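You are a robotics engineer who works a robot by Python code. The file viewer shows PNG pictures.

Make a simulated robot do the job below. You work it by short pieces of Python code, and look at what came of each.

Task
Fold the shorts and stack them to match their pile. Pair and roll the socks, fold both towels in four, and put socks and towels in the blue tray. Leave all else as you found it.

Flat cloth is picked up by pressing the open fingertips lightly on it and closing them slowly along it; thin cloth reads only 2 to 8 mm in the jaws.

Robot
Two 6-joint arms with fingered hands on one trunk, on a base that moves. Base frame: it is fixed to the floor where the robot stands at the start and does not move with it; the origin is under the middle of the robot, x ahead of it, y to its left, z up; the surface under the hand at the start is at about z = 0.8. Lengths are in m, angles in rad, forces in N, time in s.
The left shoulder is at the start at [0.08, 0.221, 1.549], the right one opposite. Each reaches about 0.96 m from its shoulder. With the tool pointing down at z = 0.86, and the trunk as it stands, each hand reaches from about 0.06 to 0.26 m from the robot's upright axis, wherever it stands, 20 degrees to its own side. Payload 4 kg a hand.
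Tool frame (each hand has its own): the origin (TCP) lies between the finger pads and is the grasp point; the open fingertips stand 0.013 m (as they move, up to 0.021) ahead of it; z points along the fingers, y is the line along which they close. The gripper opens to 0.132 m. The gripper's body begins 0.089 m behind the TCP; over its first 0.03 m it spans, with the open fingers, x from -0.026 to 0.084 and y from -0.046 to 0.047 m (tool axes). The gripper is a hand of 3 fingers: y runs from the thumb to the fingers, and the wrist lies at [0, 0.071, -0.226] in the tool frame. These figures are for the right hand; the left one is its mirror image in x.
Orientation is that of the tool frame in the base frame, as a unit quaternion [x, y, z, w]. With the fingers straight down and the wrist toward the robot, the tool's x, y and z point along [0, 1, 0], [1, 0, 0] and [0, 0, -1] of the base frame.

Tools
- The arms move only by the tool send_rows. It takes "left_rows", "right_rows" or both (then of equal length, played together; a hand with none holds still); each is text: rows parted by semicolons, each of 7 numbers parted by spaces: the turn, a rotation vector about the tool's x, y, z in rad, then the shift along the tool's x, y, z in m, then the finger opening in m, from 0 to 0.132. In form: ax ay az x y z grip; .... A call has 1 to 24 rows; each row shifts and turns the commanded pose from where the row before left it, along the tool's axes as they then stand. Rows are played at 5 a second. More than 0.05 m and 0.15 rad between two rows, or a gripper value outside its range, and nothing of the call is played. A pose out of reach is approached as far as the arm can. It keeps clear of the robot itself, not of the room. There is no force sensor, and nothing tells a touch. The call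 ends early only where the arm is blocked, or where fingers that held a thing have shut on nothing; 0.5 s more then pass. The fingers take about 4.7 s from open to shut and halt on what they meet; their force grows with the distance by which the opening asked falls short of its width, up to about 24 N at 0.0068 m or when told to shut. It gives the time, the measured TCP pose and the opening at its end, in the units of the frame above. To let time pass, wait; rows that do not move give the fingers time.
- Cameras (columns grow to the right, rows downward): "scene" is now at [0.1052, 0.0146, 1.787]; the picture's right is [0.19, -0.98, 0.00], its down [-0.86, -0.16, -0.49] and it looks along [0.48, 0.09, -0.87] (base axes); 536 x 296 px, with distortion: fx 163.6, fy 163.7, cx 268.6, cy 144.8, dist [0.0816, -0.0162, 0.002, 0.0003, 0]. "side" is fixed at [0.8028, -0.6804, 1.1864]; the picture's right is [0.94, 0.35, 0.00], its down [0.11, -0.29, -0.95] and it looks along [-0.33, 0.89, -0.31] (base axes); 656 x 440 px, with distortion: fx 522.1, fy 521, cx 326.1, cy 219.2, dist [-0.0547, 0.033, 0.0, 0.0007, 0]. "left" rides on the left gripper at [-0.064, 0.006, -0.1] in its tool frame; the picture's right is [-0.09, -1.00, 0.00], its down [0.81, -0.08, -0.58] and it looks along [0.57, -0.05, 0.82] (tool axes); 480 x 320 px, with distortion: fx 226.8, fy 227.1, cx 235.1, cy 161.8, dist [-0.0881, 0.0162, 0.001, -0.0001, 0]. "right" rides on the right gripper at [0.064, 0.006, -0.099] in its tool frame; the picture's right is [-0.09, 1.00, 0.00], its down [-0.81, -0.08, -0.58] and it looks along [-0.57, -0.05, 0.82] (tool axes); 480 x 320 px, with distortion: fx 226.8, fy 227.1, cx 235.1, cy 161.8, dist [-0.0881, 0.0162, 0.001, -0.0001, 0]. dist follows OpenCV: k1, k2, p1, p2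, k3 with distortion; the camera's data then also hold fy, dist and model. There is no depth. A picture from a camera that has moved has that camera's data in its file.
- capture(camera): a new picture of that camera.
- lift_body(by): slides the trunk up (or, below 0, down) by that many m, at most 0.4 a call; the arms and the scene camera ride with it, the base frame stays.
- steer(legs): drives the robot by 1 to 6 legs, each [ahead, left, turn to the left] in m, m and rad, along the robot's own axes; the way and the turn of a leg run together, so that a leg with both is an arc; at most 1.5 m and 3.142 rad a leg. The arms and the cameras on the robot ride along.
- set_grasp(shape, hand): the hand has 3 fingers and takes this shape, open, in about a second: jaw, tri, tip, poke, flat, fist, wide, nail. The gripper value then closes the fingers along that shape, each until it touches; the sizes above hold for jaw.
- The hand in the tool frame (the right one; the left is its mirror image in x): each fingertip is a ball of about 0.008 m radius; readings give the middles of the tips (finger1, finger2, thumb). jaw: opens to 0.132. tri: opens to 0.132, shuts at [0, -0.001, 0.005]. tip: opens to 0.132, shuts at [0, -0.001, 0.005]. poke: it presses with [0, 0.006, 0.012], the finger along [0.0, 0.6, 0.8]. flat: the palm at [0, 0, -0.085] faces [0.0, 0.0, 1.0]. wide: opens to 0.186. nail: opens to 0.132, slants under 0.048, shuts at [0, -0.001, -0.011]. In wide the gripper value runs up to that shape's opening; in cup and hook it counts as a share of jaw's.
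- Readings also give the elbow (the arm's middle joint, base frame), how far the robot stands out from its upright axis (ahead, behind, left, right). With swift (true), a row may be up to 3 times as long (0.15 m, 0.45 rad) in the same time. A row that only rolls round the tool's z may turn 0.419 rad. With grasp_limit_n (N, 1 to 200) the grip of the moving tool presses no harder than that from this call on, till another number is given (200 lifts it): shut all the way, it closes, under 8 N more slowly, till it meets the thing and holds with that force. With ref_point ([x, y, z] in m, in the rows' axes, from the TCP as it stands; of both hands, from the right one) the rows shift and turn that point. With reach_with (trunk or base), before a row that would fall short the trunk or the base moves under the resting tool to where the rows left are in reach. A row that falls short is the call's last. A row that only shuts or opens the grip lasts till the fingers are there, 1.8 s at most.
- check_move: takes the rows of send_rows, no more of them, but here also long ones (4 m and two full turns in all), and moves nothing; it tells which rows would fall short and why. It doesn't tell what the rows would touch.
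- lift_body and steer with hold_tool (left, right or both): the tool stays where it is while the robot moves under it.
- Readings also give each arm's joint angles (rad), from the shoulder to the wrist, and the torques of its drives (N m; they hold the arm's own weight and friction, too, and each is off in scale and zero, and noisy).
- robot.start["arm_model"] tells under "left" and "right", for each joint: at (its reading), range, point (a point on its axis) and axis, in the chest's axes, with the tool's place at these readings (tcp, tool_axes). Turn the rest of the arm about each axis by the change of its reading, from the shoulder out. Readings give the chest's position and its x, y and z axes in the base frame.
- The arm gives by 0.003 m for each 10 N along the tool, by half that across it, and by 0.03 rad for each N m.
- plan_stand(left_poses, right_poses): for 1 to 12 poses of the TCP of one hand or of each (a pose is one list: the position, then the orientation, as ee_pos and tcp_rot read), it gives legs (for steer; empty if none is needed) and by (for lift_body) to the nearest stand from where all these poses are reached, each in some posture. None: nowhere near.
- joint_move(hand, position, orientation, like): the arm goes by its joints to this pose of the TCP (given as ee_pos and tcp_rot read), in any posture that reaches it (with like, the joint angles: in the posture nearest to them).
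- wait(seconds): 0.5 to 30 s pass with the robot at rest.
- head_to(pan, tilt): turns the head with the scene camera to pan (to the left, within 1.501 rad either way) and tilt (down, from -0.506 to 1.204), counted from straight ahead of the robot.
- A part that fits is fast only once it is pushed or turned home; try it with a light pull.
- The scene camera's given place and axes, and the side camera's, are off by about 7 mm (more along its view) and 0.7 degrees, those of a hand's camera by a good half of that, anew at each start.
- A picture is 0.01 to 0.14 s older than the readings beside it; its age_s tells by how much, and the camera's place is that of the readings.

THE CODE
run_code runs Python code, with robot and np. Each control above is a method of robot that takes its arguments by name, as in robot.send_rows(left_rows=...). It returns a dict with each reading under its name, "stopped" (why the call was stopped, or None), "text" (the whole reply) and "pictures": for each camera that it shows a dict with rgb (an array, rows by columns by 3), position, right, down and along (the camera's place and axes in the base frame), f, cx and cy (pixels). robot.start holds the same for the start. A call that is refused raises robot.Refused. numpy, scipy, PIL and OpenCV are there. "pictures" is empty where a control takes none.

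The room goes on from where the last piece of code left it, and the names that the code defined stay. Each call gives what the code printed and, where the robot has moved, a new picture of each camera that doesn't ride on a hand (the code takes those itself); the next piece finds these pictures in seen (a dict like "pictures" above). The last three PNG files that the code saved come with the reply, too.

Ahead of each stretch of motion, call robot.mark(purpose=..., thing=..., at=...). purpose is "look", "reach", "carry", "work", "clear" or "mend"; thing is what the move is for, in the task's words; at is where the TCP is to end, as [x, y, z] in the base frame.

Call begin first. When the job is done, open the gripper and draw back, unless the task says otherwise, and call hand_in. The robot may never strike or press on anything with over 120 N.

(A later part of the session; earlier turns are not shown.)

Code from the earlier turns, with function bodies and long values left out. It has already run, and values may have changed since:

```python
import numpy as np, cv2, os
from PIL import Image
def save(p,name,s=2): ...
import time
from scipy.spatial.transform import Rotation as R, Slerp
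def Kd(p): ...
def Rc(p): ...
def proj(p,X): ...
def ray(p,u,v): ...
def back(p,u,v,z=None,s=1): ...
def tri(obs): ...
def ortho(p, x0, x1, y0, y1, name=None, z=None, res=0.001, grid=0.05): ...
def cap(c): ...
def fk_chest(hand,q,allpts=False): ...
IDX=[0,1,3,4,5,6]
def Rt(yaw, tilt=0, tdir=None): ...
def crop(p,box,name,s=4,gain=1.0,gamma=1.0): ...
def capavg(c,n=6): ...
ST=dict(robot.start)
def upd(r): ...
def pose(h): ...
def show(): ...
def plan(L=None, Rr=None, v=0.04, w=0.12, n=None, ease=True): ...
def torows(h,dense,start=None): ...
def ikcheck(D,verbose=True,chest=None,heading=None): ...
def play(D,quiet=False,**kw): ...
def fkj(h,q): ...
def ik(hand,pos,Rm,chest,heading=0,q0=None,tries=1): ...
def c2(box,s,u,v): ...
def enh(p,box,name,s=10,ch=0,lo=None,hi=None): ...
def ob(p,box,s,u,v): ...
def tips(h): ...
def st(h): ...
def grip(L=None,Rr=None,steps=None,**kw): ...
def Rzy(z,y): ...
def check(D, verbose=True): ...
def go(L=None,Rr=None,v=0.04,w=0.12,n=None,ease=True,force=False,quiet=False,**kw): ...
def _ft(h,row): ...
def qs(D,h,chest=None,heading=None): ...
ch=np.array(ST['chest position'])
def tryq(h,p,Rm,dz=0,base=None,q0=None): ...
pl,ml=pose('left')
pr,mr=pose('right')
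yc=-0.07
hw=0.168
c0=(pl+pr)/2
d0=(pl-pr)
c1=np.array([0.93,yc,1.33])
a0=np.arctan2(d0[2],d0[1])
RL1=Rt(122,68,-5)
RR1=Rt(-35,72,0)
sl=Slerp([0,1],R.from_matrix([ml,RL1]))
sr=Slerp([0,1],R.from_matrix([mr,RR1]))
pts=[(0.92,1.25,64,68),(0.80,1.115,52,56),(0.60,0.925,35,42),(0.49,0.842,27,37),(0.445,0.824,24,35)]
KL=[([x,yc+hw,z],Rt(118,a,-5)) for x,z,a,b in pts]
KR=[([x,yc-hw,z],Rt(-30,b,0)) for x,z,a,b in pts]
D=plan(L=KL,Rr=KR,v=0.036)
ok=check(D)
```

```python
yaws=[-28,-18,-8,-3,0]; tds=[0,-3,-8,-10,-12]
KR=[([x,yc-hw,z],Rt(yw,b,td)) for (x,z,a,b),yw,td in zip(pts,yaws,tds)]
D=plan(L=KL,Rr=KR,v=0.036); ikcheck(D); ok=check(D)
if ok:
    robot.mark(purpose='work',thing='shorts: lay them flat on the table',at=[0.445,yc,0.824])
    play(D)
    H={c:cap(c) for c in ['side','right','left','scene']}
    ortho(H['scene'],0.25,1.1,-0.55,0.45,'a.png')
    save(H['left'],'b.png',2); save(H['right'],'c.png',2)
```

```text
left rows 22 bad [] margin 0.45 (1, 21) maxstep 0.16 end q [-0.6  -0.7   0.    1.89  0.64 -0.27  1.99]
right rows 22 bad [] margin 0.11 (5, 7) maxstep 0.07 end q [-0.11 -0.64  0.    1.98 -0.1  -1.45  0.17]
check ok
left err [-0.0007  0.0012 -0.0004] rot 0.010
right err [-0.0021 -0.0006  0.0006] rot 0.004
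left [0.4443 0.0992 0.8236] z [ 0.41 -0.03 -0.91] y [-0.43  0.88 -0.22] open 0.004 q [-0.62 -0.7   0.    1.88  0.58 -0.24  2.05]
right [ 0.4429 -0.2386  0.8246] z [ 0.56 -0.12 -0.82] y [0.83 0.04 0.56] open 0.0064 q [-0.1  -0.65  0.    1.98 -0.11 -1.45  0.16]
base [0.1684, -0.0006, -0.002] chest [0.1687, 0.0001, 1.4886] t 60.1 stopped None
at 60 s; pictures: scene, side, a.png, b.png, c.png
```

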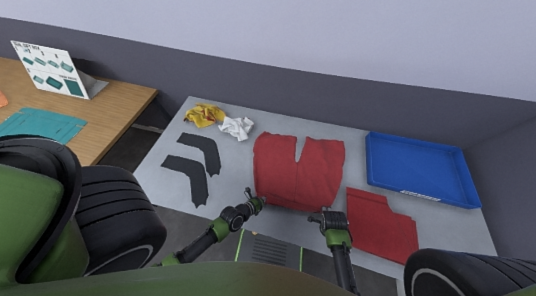

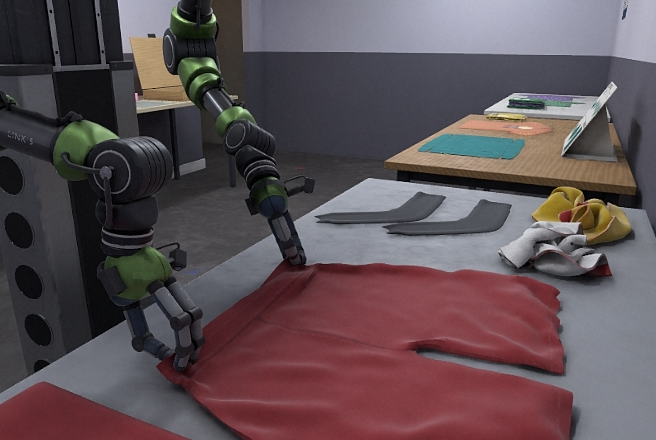

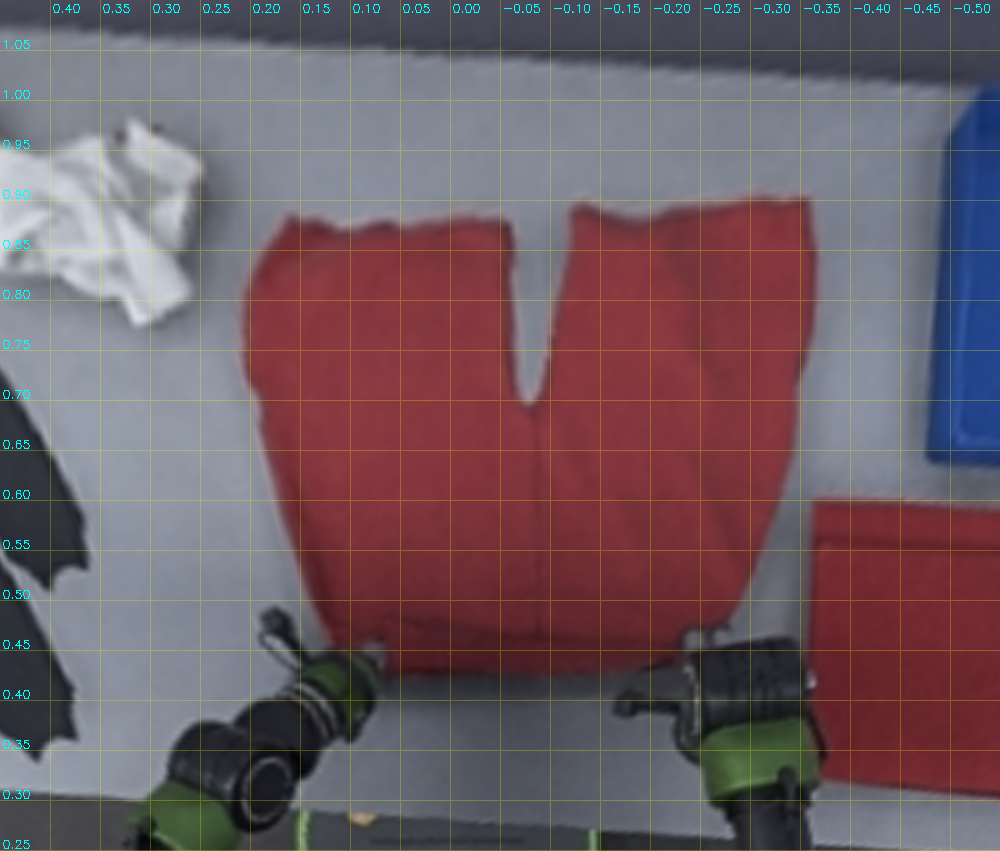

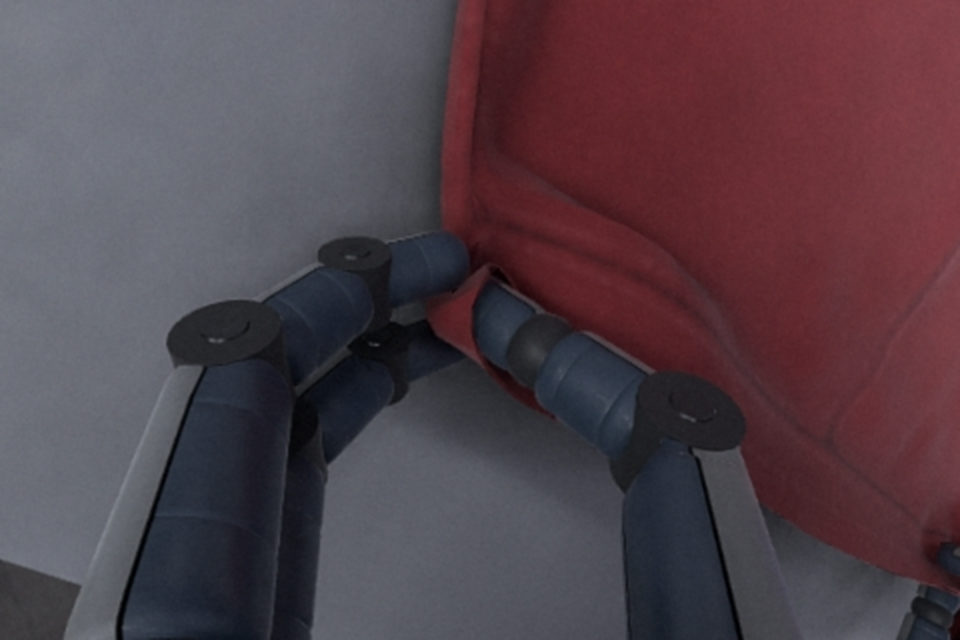

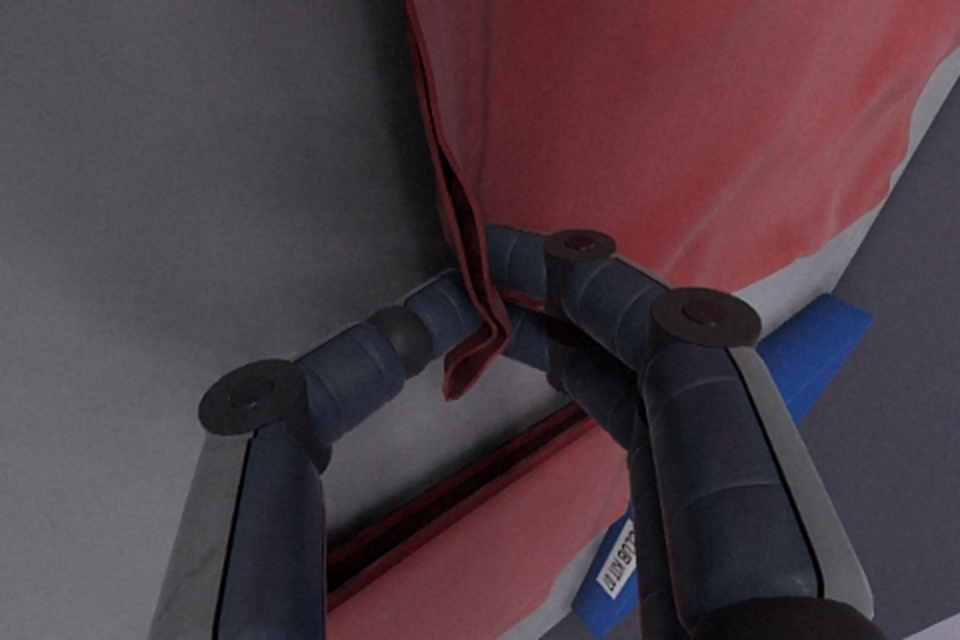

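```python
pl,ml=pose('left'); pr,mr=pose('right')
D=plan(L=[(pl+[-0.002,0.002,0.001],ml,0.03),(pl+[-0.04,0.012,0.006],Rt(112,12,-5),0.04),(pl+[-0.045,0.02,0.06],Rt(105,5,0),0.05)],
       Rr=[(pr+[-0.002,0,0.004],mr,0.03),(pr+[-0.035,0,0.015],Rt(0,27,-12),0.04),(pr+[-0.04,0.02,0.065],Rt(-5,22,-5),0.05)],v=0.02,w=0.08)
ikcheck(D); ok=check(D)
if ok:
    robot.mark(purpose='clear',thing='shorts',at=[0.40,-0.07,0.89])
    grip(L=[0.025],Rr=[0.025])
    D=plan(L=[(pl+[-0.04,0.012,0.006],Rt(112,12,-5),0.04),(pl+[-0.045,0.02,0.06],Rt(105,5,0),0.05)],
       Rr=[(pr+[-0.035,0,0.017],Rt(0,27,-12),0.04),(pr+[-0.04,0.02,0.065],Rt(-5,22,-5),0.05)],v=0.02,w=0.08)
    play(D)
    H={c:capavg(c,3) for c in ['side','right','left','scene']}
    ortho(H['scene'],0.25,1.1,-0.55,0.45,'a.png')
    save(H['left'],'b.png',2); save(H['side'],'c.png',2)
```

```text
left rows 10 bad [] margin 0.39 (3, 9) maxstep 0.15 end q [-0.27 -0.71  0.    2.18  0.65 -1.09  1.88]
right rows 10 bad [] margin 0.14 (5, 9) maxstep 0.09 end q [-0.04 -0.66  0.    2.21  0.04 -1.86  0.13]
check ok
left err [ 0.0002 -0.0002 -0.0002] rot 0.006
right err [-0.      0.0002 -0.0009] rot 0.005
left [0.3995 0.119  0.8834] z [ 0.09 -0.01 -1.  ] y [-0.25  0.97 -0.03] open 0.0476 q [-0.28 -0.72  0.    2.18  0.65 -1.08  1.87]
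right [ 0.4029 -0.2184  0.8887] z [ 0.38 -0.03 -0.93] y [ 0.92 -0.08  0.38] open 0.0496 q [-0.03 -0.68  0.    2.22  0.04 -1.85  0.13]
base [0.1684, -0.0006, -0.002] chest [0.1683, -0.0002, 1.4886] t 63.9 stopped None
at 64 s; pictures: scene, side, a.png, b.png, c.png
```

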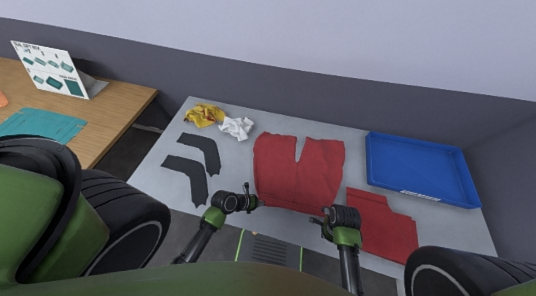

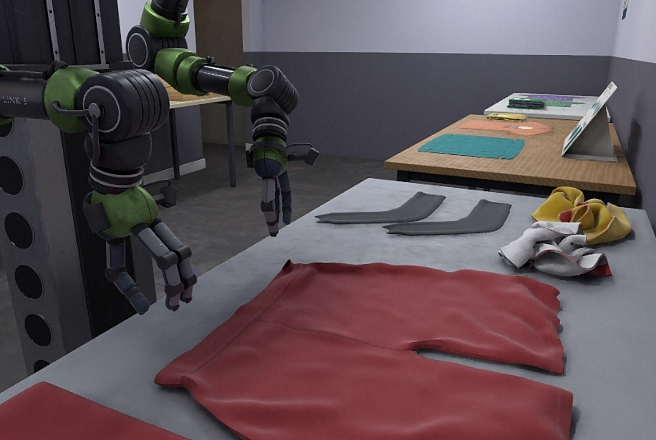

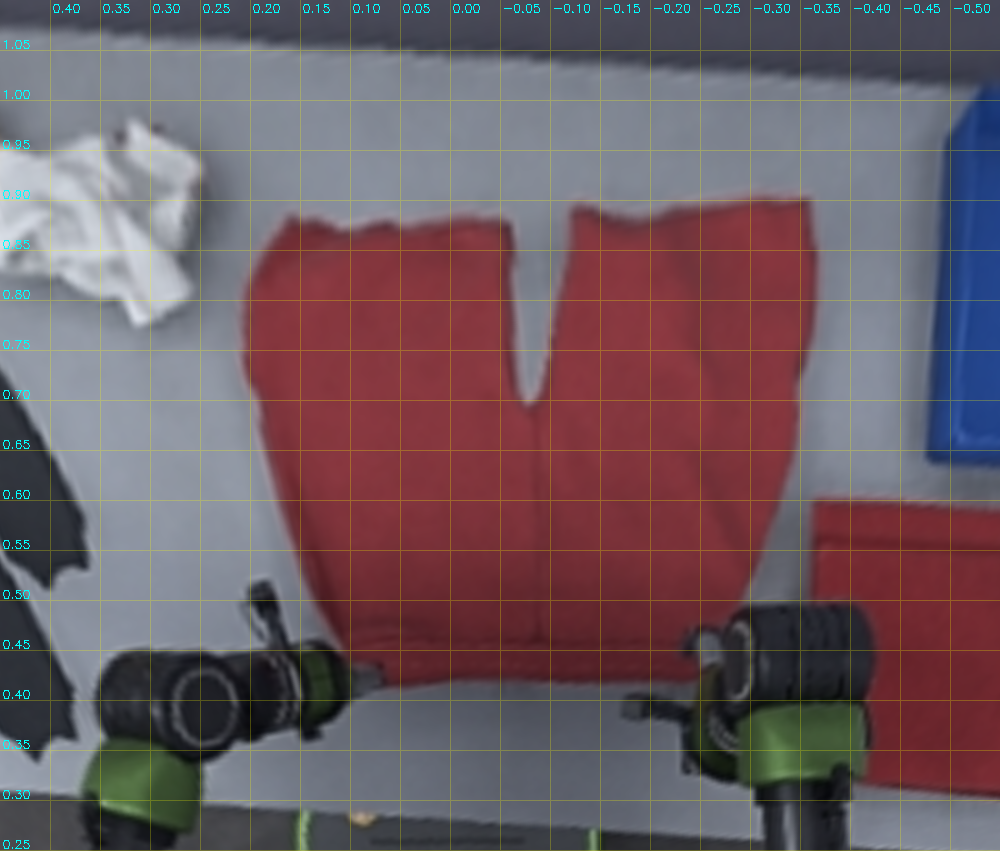

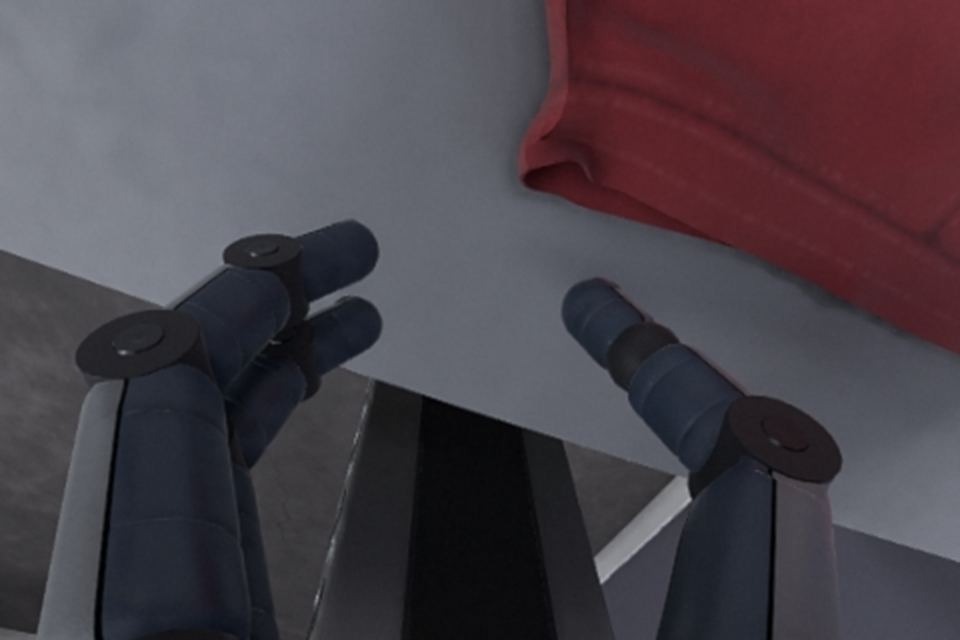

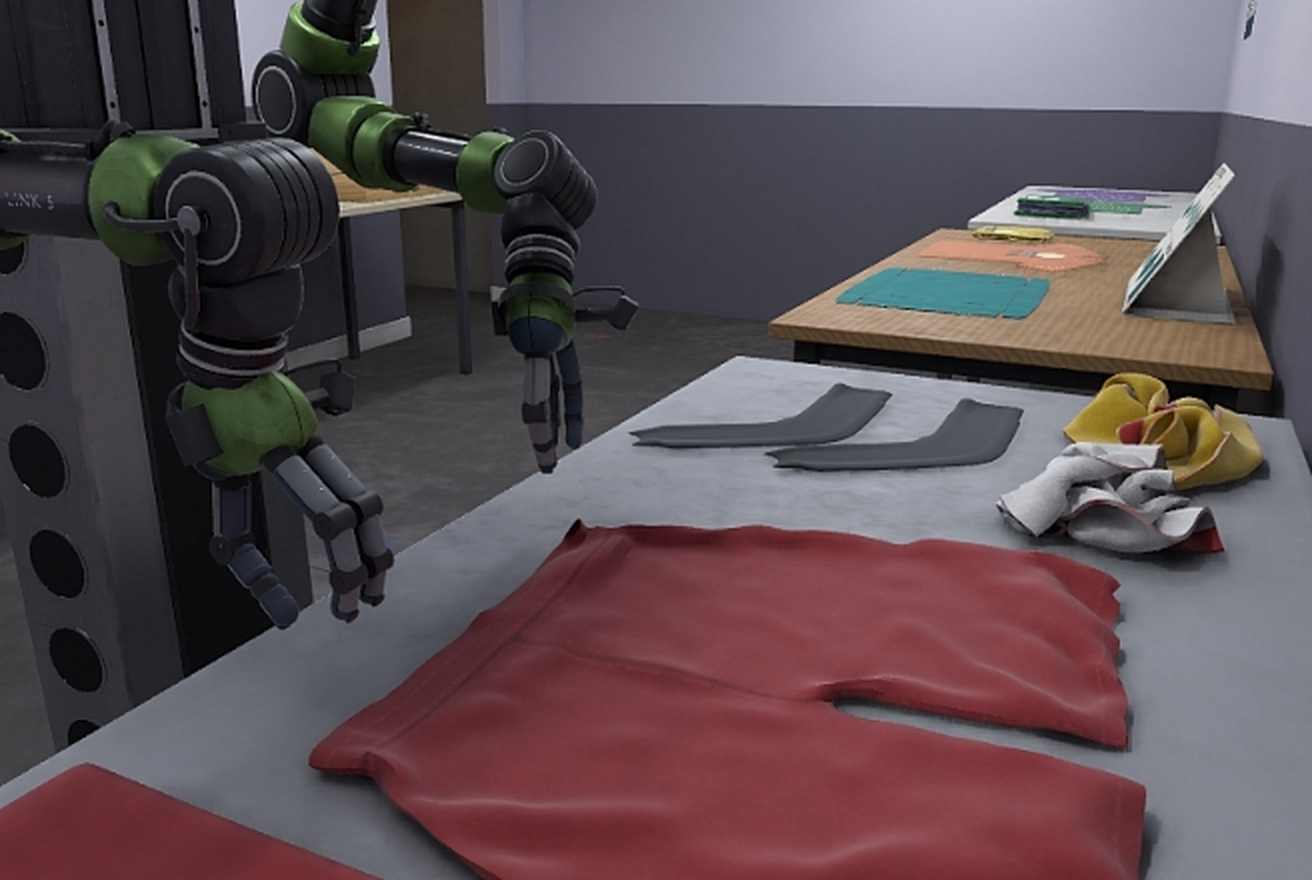

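```python
D=plan(L=[([0.56,0.20,0.93],Rt(100,8,0)),([0.74,0.20,0.93],Rt(95,12,0)),([0.86,0.18,0.90],Rt(92,15,0),0.055)],
       Rr=[([0.43,-0.15,0.91],Rt(-35,14,0)),([0.45,-0.02,0.91],Rt(-70,5,0)),([0.455,0.095,0.88],Rt(-85,0,0),0.055)])
ikcheck(D); ok=check(D)
if ok:
    robot.mark(purpose='reach',thing='left side seam of the shorts',at=[0.85,0.18,0.815])
    play(D)
    H={c:capavg(c,3) for c in ['side','right','left','scene']}
    save(H['left'],'a.png',2.5); save(H['right'],'b.png',2.5)
    a=ortho(H['left'],0.65,0.95,0.0,0.3,z=0.806,res=0.0005,grid=0.02); b=ortho(H['right'],0.3,0.6,-0.05,0.25,z=0.806,res=0.0005,grid=0.02)
    Image.fromarray(np.hstack([a,b])).save('c.png')
```

```text
left rows 15 bad [] margin 0.38 (5, 5) maxstep 0.20 end q [ 0.06  0.52  0.    0.97  0.74 -1.33  1.33]
right rows 15 bad [] margin 0.04 (5, 3) maxstep 0.17 end q [-0.85 -0.14  0.    1.8   0.53 -1.19  2.25]
check ok
left err [ 0.001  -0.0012 -0.0006] rot 0.005
right err [ 0.0005 -0.0005  0.0002] rot 0.008
left [0.861  0.1788 0.8994] z [ 0.26  0.   -0.97] y [-0.03  1.   -0.  ] open 0.0536 q [ 0.05  0.49  0.    1.02  0.73 -1.34  1.35]
right [0.4555 0.0945 0.8802] z [-0.01 -0.   -1.  ] y [ 0.09 -1.   -0.  ] open 0.0544 q [-0.86 -0.15  0.    1.82  0.52 -1.19  2.26]
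base [0.1684, -0.0006, -0.002] chest [0.1718, 0.0004, 1.4886] t 68.4 stopped None
at 68 s; pictures: scene, side, a.png, b.png, c.png
```

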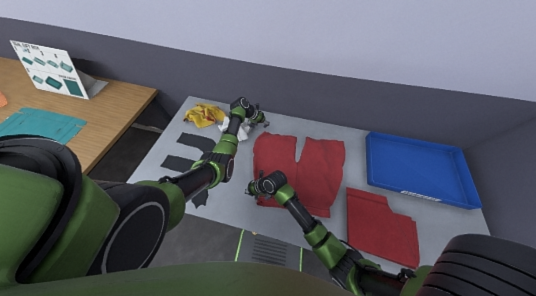

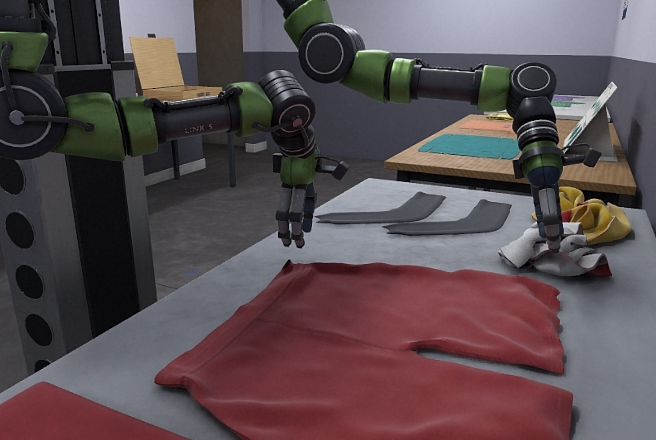

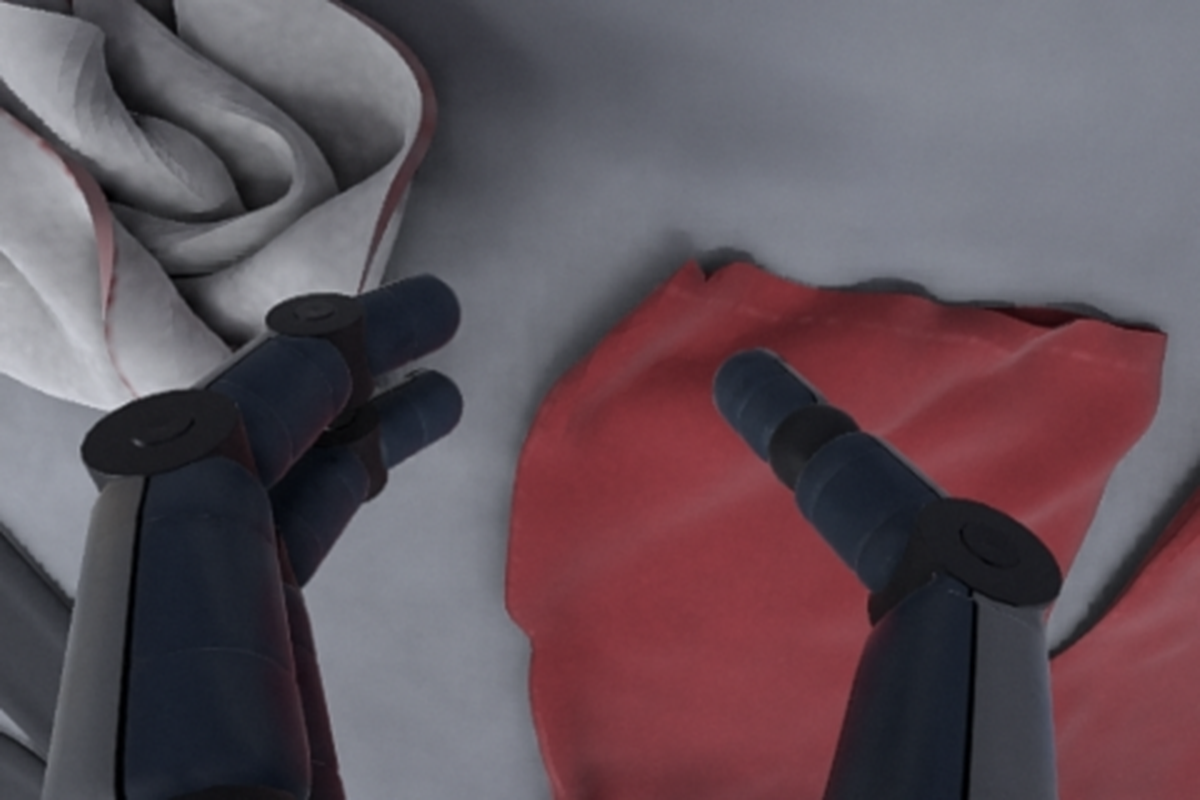

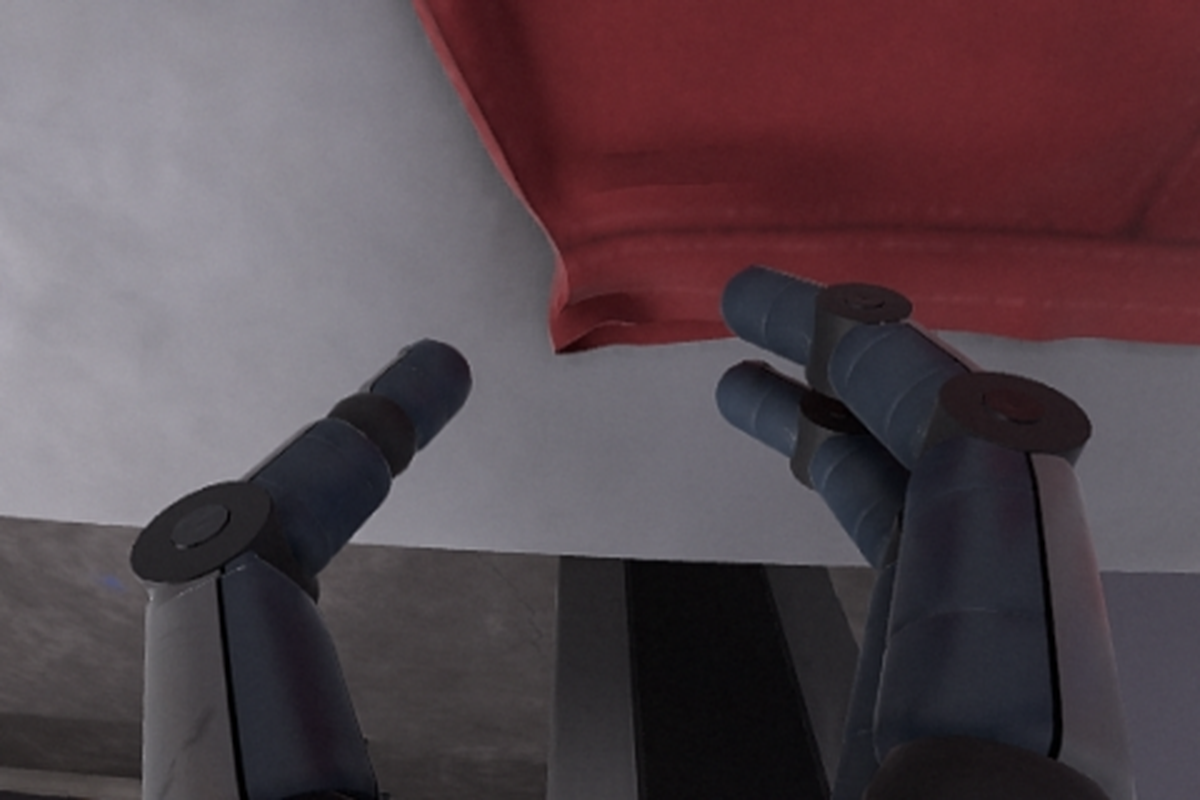

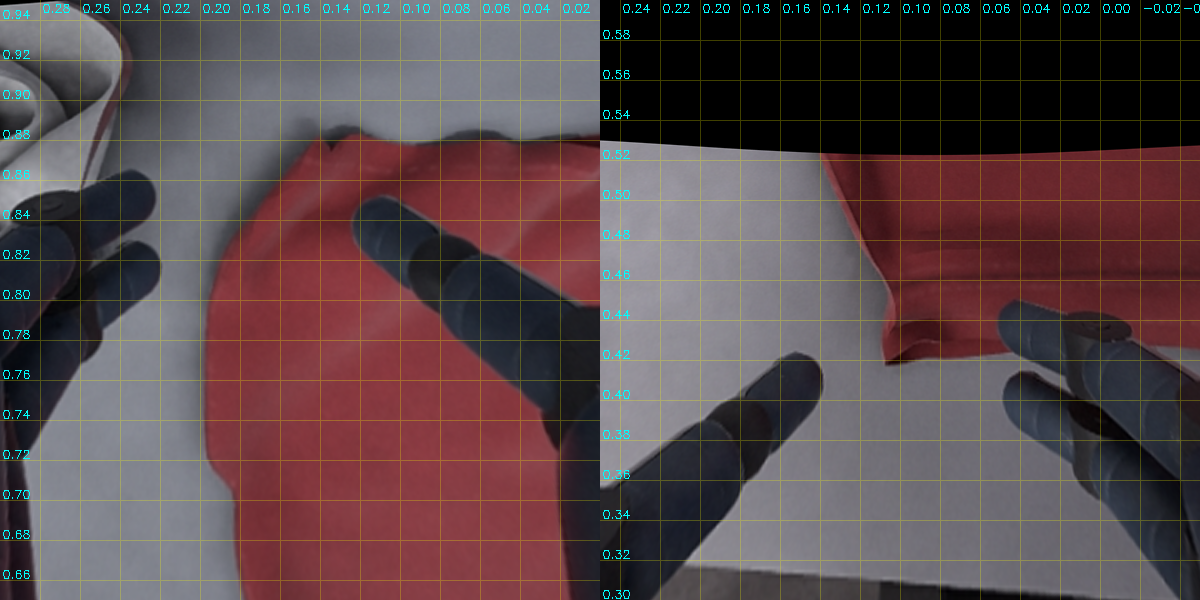

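```python
GL=np.array([0.813,0.175,0.8125]); RL=Rt(98,10,0)
GRp=np.array([0.450,0.089,0.812]); RR=Rt(-95,0,0)
go(L=[(GL+[0.003,0,0.03],RL,0.046),(GL,RL,0.046)],Rr=[(GRp+[0,0,0.03],RR,0.046),(GRp,RR,0.046)],v=[0.03,0.012])
st('left');st('right')
a=cap('left');b=cap('right')
grip(L=[0.022,0.0],Rr=[0.022,0.0]); show(); st('left');st('right')
c=cap('left');d=cap('right')
def quad(ps,name,s=1.5,gain=1.4):
    ims=[np.clip(p['rgb']*gain,0,255).astype(np.uint8) for p in ps]
    im=np.vstack([np.hstack(ims[i:i+2]) for i in range(0,len(ims),2)])
    im=Image.fromarray(im); im.resize((int(im.width*s),int(im.height*s)),Image.LANCZOS).save(name)
quad([a,b,c,d],'a.png')
```

```text
left rows 6 bad [] margin 0.70 (5, 0) maxstep 0.06 end q [ 0.05  0.46  0.    0.8   0.78 -1.16  1.31]
right rows 6 bad [] margin 0.60 (6, 2) maxstep 0.08 end q [-0.89 -0.17  0.    1.63  0.48 -0.91  2.35]
check ok
left err [0.0003 0.0006 0.0044] rot 0.004
right err [0.0006 0.0005 0.0035] rot 0.009
left [0.8133 0.1756 0.8169] z [ 0.18  0.   -0.98] y [-0.13  0.99 -0.02] open 0.0456 q [ 0.05  0.45  0.    0.85  0.78 -1.18  1.33]
right [0.4506 0.0895 0.8155] z [ 0.   -0.01 -1.  ] y [-0.09 -1.    0.01] open 0.0468 q [-0.9  -0.17  0.    1.64  0.46 -0.92  2.37]
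base [0.1684, -0.0006, -0.002] chest [0.1694, -0.0003, 1.4889] t 70.2 stopped None
left tips [[-0.0114, 0.0308, 0.0062], [0.0121, 0.0301, 0.0043], [0.0005, -0.0319, 0.0044]] open 0.0456 tau [-2.13, 10.38, 0.4, 5.41, -0.13, 0.05, -0.06]
[[0.8214 0.2077 0.8121]
 [0.7982 0.2038 0.8099]
 [0.8179 0.1439 0.8132]]
right tips [[0.0118, 0.0296, 0.0054], [-0.0122, 0.0317, 0.0049], [-0.0001, -0.0316, 0.0043]] open 0.0468 tau [-0.56, 3.22, -0.34, 4.67, 0.47, 0.27, 0.27]
[[0.4598 0.0589 0.8104]
 [0.4357 0.059  0.8108]
 [0.4533 0.121  0.811 ]]
left [0.8124 0.1754 0.8138] z [ 0.17 -0.   -0.98] y [-0.13  0.99 -0.02] open 0.0144 q [ 0.05  0.44  0.    0.84  0.78 -1.18  1.32]
right [0.4509 0.0891 0.8136] z [ 0.01 -0.   -1.  ] y [-0.09 -1.    0.  ] open 0.016 q [-0.89 -0.18  0.    1.64  0.46 -0.91  2.37]
base [0.1685, -0.0006, -0.002] chest [0.171, -0.0001, 1.4887] t 71.7 stopped None
left tips [[-0.0122, 0.0083, 0.002], [0.0118, 0.0102, 0.0022], [-0.0005, -0.0068, -0.001]] open 0.0144 tau [-1.52, 12.85, 0.91, 8.15, 0.13, 0.07, -0.12]
[[0.8236 0.1853 0.8137]
 [0.7999 0.1839 0.8094]
 [0.8136 0.1687 0.815 ]]
right tips [[0.0108, 0.0104, 0.0036], [-0.0114, 0.0108, 0.0028], [0.0007, -0.0086, 0.0002]] open 0.016 tau [-0.68, 3.67, -0.23, 7.59, 0.96, 0.32, 0.35]
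[[0.4607 0.0778 0.8101]
 [0.4386 0.0794 0.8107]
 [0.4524 0.0976 0.8134]]
at 72 s; pictures: scene, side, a.png
```

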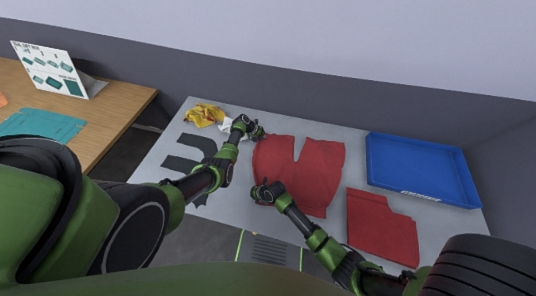

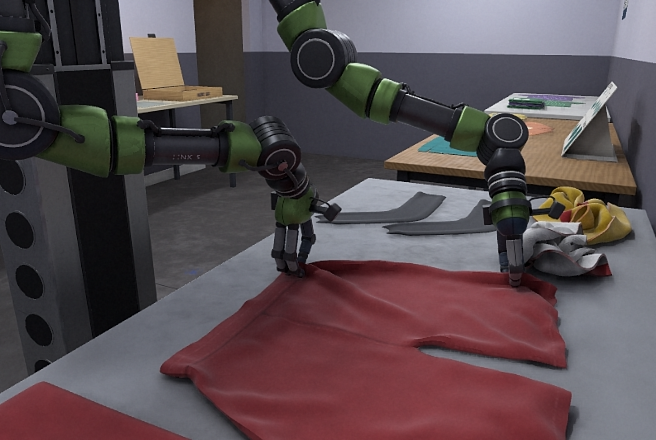

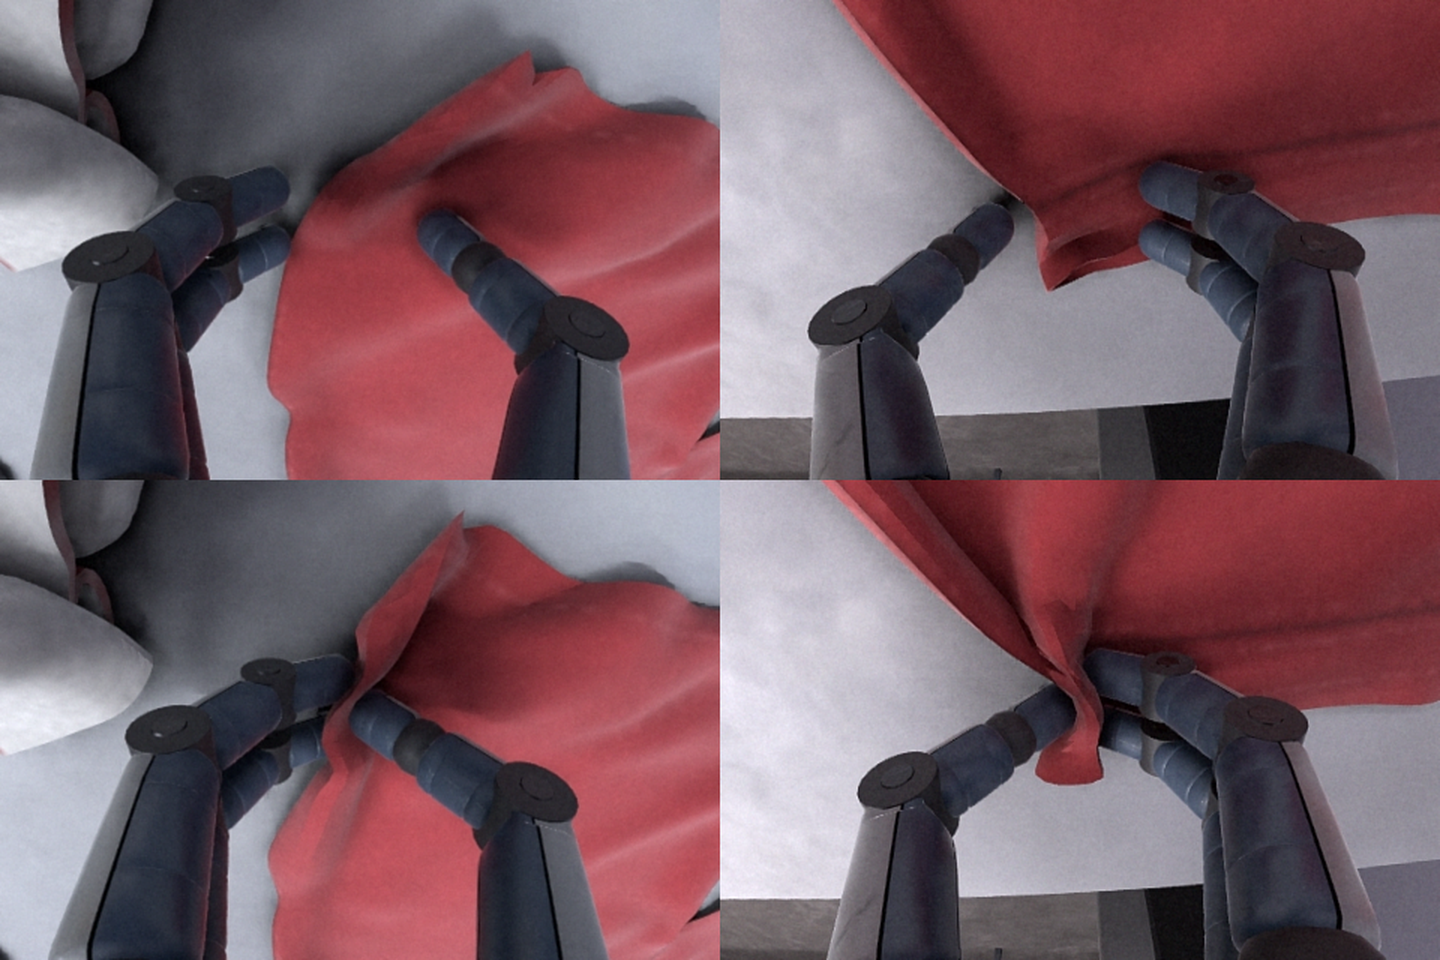

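```python
H={c:capavg(c,4) for c in ['side','scene']}
Hpre=H
ortho(H['scene'],0.25,1.1,-0.55,0.45,'a.png',z=0.805)
pl,ml=pose('left'); pr,mr=pose('right')
def lean(Rm,deg,heading):
    d=np.array([np.cos(np.radians(heading)),np.sin(np.radians(heading)),0]); return R.from_rotvec(np.cross([0,0,-1],d)*np.radians(deg)).as_matrix()@Rm
robot.mark(purpose='work',thing='shorts: fold one leg onto the other',at=[0.815,-0.35,0.83])
go(L=[([0.813,0.17,0.87],ml),([0.816,0.11,0.945],Rt(95,14,0))],Rr=[([0.449,0.086,0.855],mr),([0.447,0.055,0.905],Rt(-95,0,0))],v=0.025)
H={c:cap(c) for c in ['side','right','left','scene']}
quad([H['left'],H['right']],'b.png'); save(H['side'],'c.png',2)
```

```text
left rows 8 bad [] margin 0.62 (5, 7) maxstep 0.11 end q [-0.07  0.36  0.    1.35  0.68 -1.39  1.63]
right rows 8 bad [] margin 0.57 (6, 4) maxstep 0.06 end q [-0.82 -0.26  0.    1.98  0.45 -1.18  2.42]
check ok
left err [ 0.0002 -0.0003 -0.0013] rot 0.006
right err [-0.0008 -0.0002 -0.0022] rot 0.005
left [0.8162 0.1097 0.9437] z [ 0.24  0.   -0.97] y [-0.09  1.   -0.02] open 0.008 q [-0.08  0.35  0.    1.38  0.68 -1.39  1.64]
right [0.4462 0.0548 0.9028] z [ 0. -0. -1.] y [-0.09 -1.    0.  ] open 0.0136 q [-0.83 -0.27  0.    1.99  0.44 -1.16  2.43]
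base [0.1684, -0.0006, -0.002] chest [0.1716, -0.0, 1.4886] t 74.8 stopped None
at 75 s; pictures: scene, side, a.png, b.png, c.png
```

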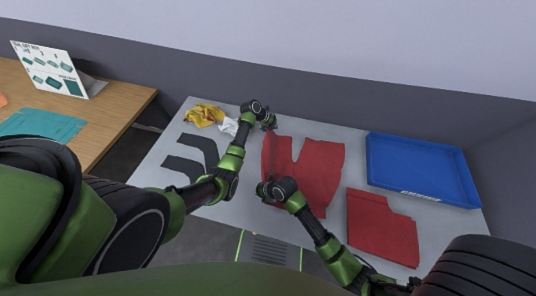

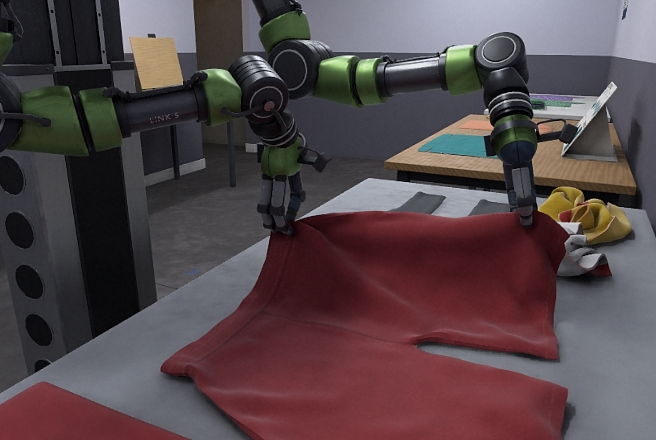

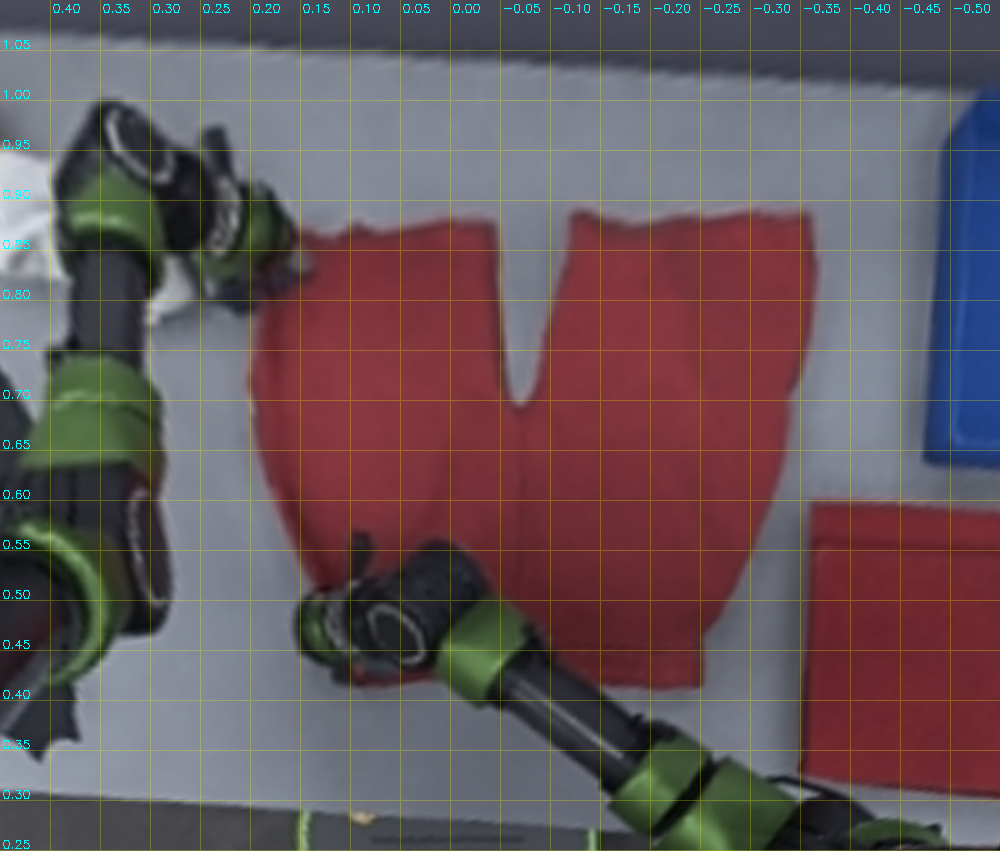

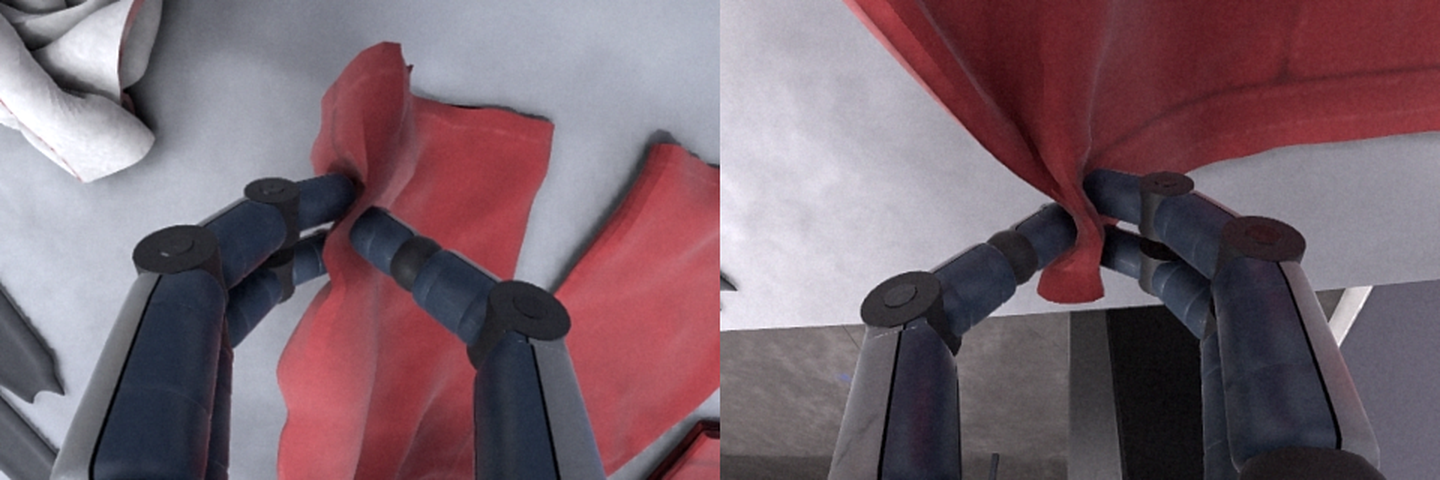

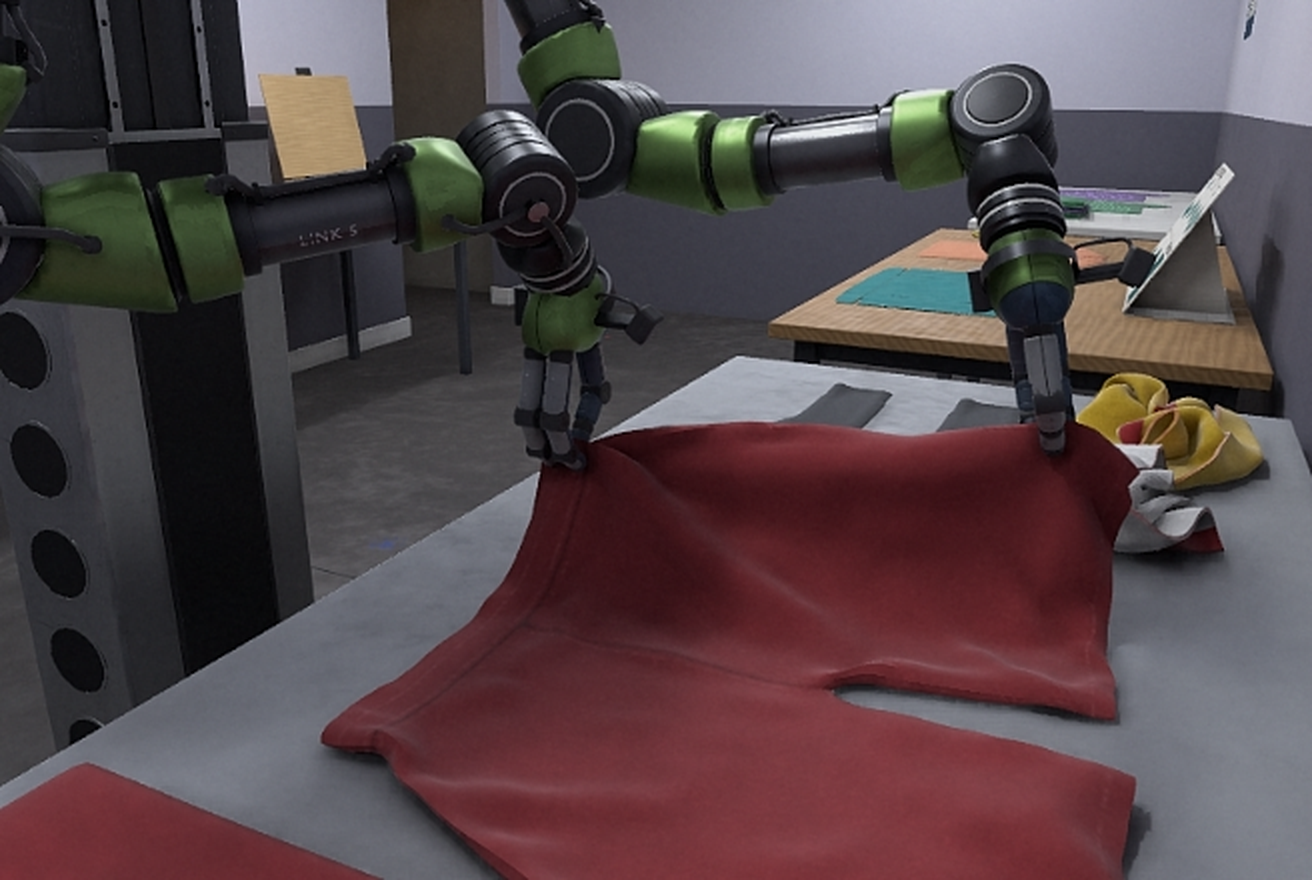

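```python
go(L=[([0.816,0.035,0.995],Rt(95,18,0))],Rr=[([0.447,0.02,0.905],lean(Rt(-95,0,0),12,90))],v=0.025,quiet=True)
upd(robot.steer(legs=[[0,-0.2,0]])); show()
H={c:capavg(c,2) for c in ['side','right','left','scene']}
quad([H['left'],H['right']],'b.png'); save(H['side'],'c.png',2)
ortho(H['scene'],0.25,1.1,-0.55,0.45,'a.png',z=0.805)
```

```text
check ok
left [ 0.8156 -0.1642  0.9953] z [ 0.31 -0.01 -0.95] y [-0.08  1.   -0.03] open 0.006 q [-0.22  0.35  0.    1.51  0.61 -1.36  1.79]
right [ 0.4467 -0.179   0.9053] z [-0.01  0.21 -0.98] y [-0.08 -0.97 -0.21] open 0.012 q [-0.57 -0.41  0.    2.04  0.78 -1.12  2.07]
base [0.1695, -0.1972, -0.001] chest [0.1708, -0.199, 1.4886] t 79.2 stopped None
at 79 s; pictures: scene, side, b.png, c.png, a.png
```

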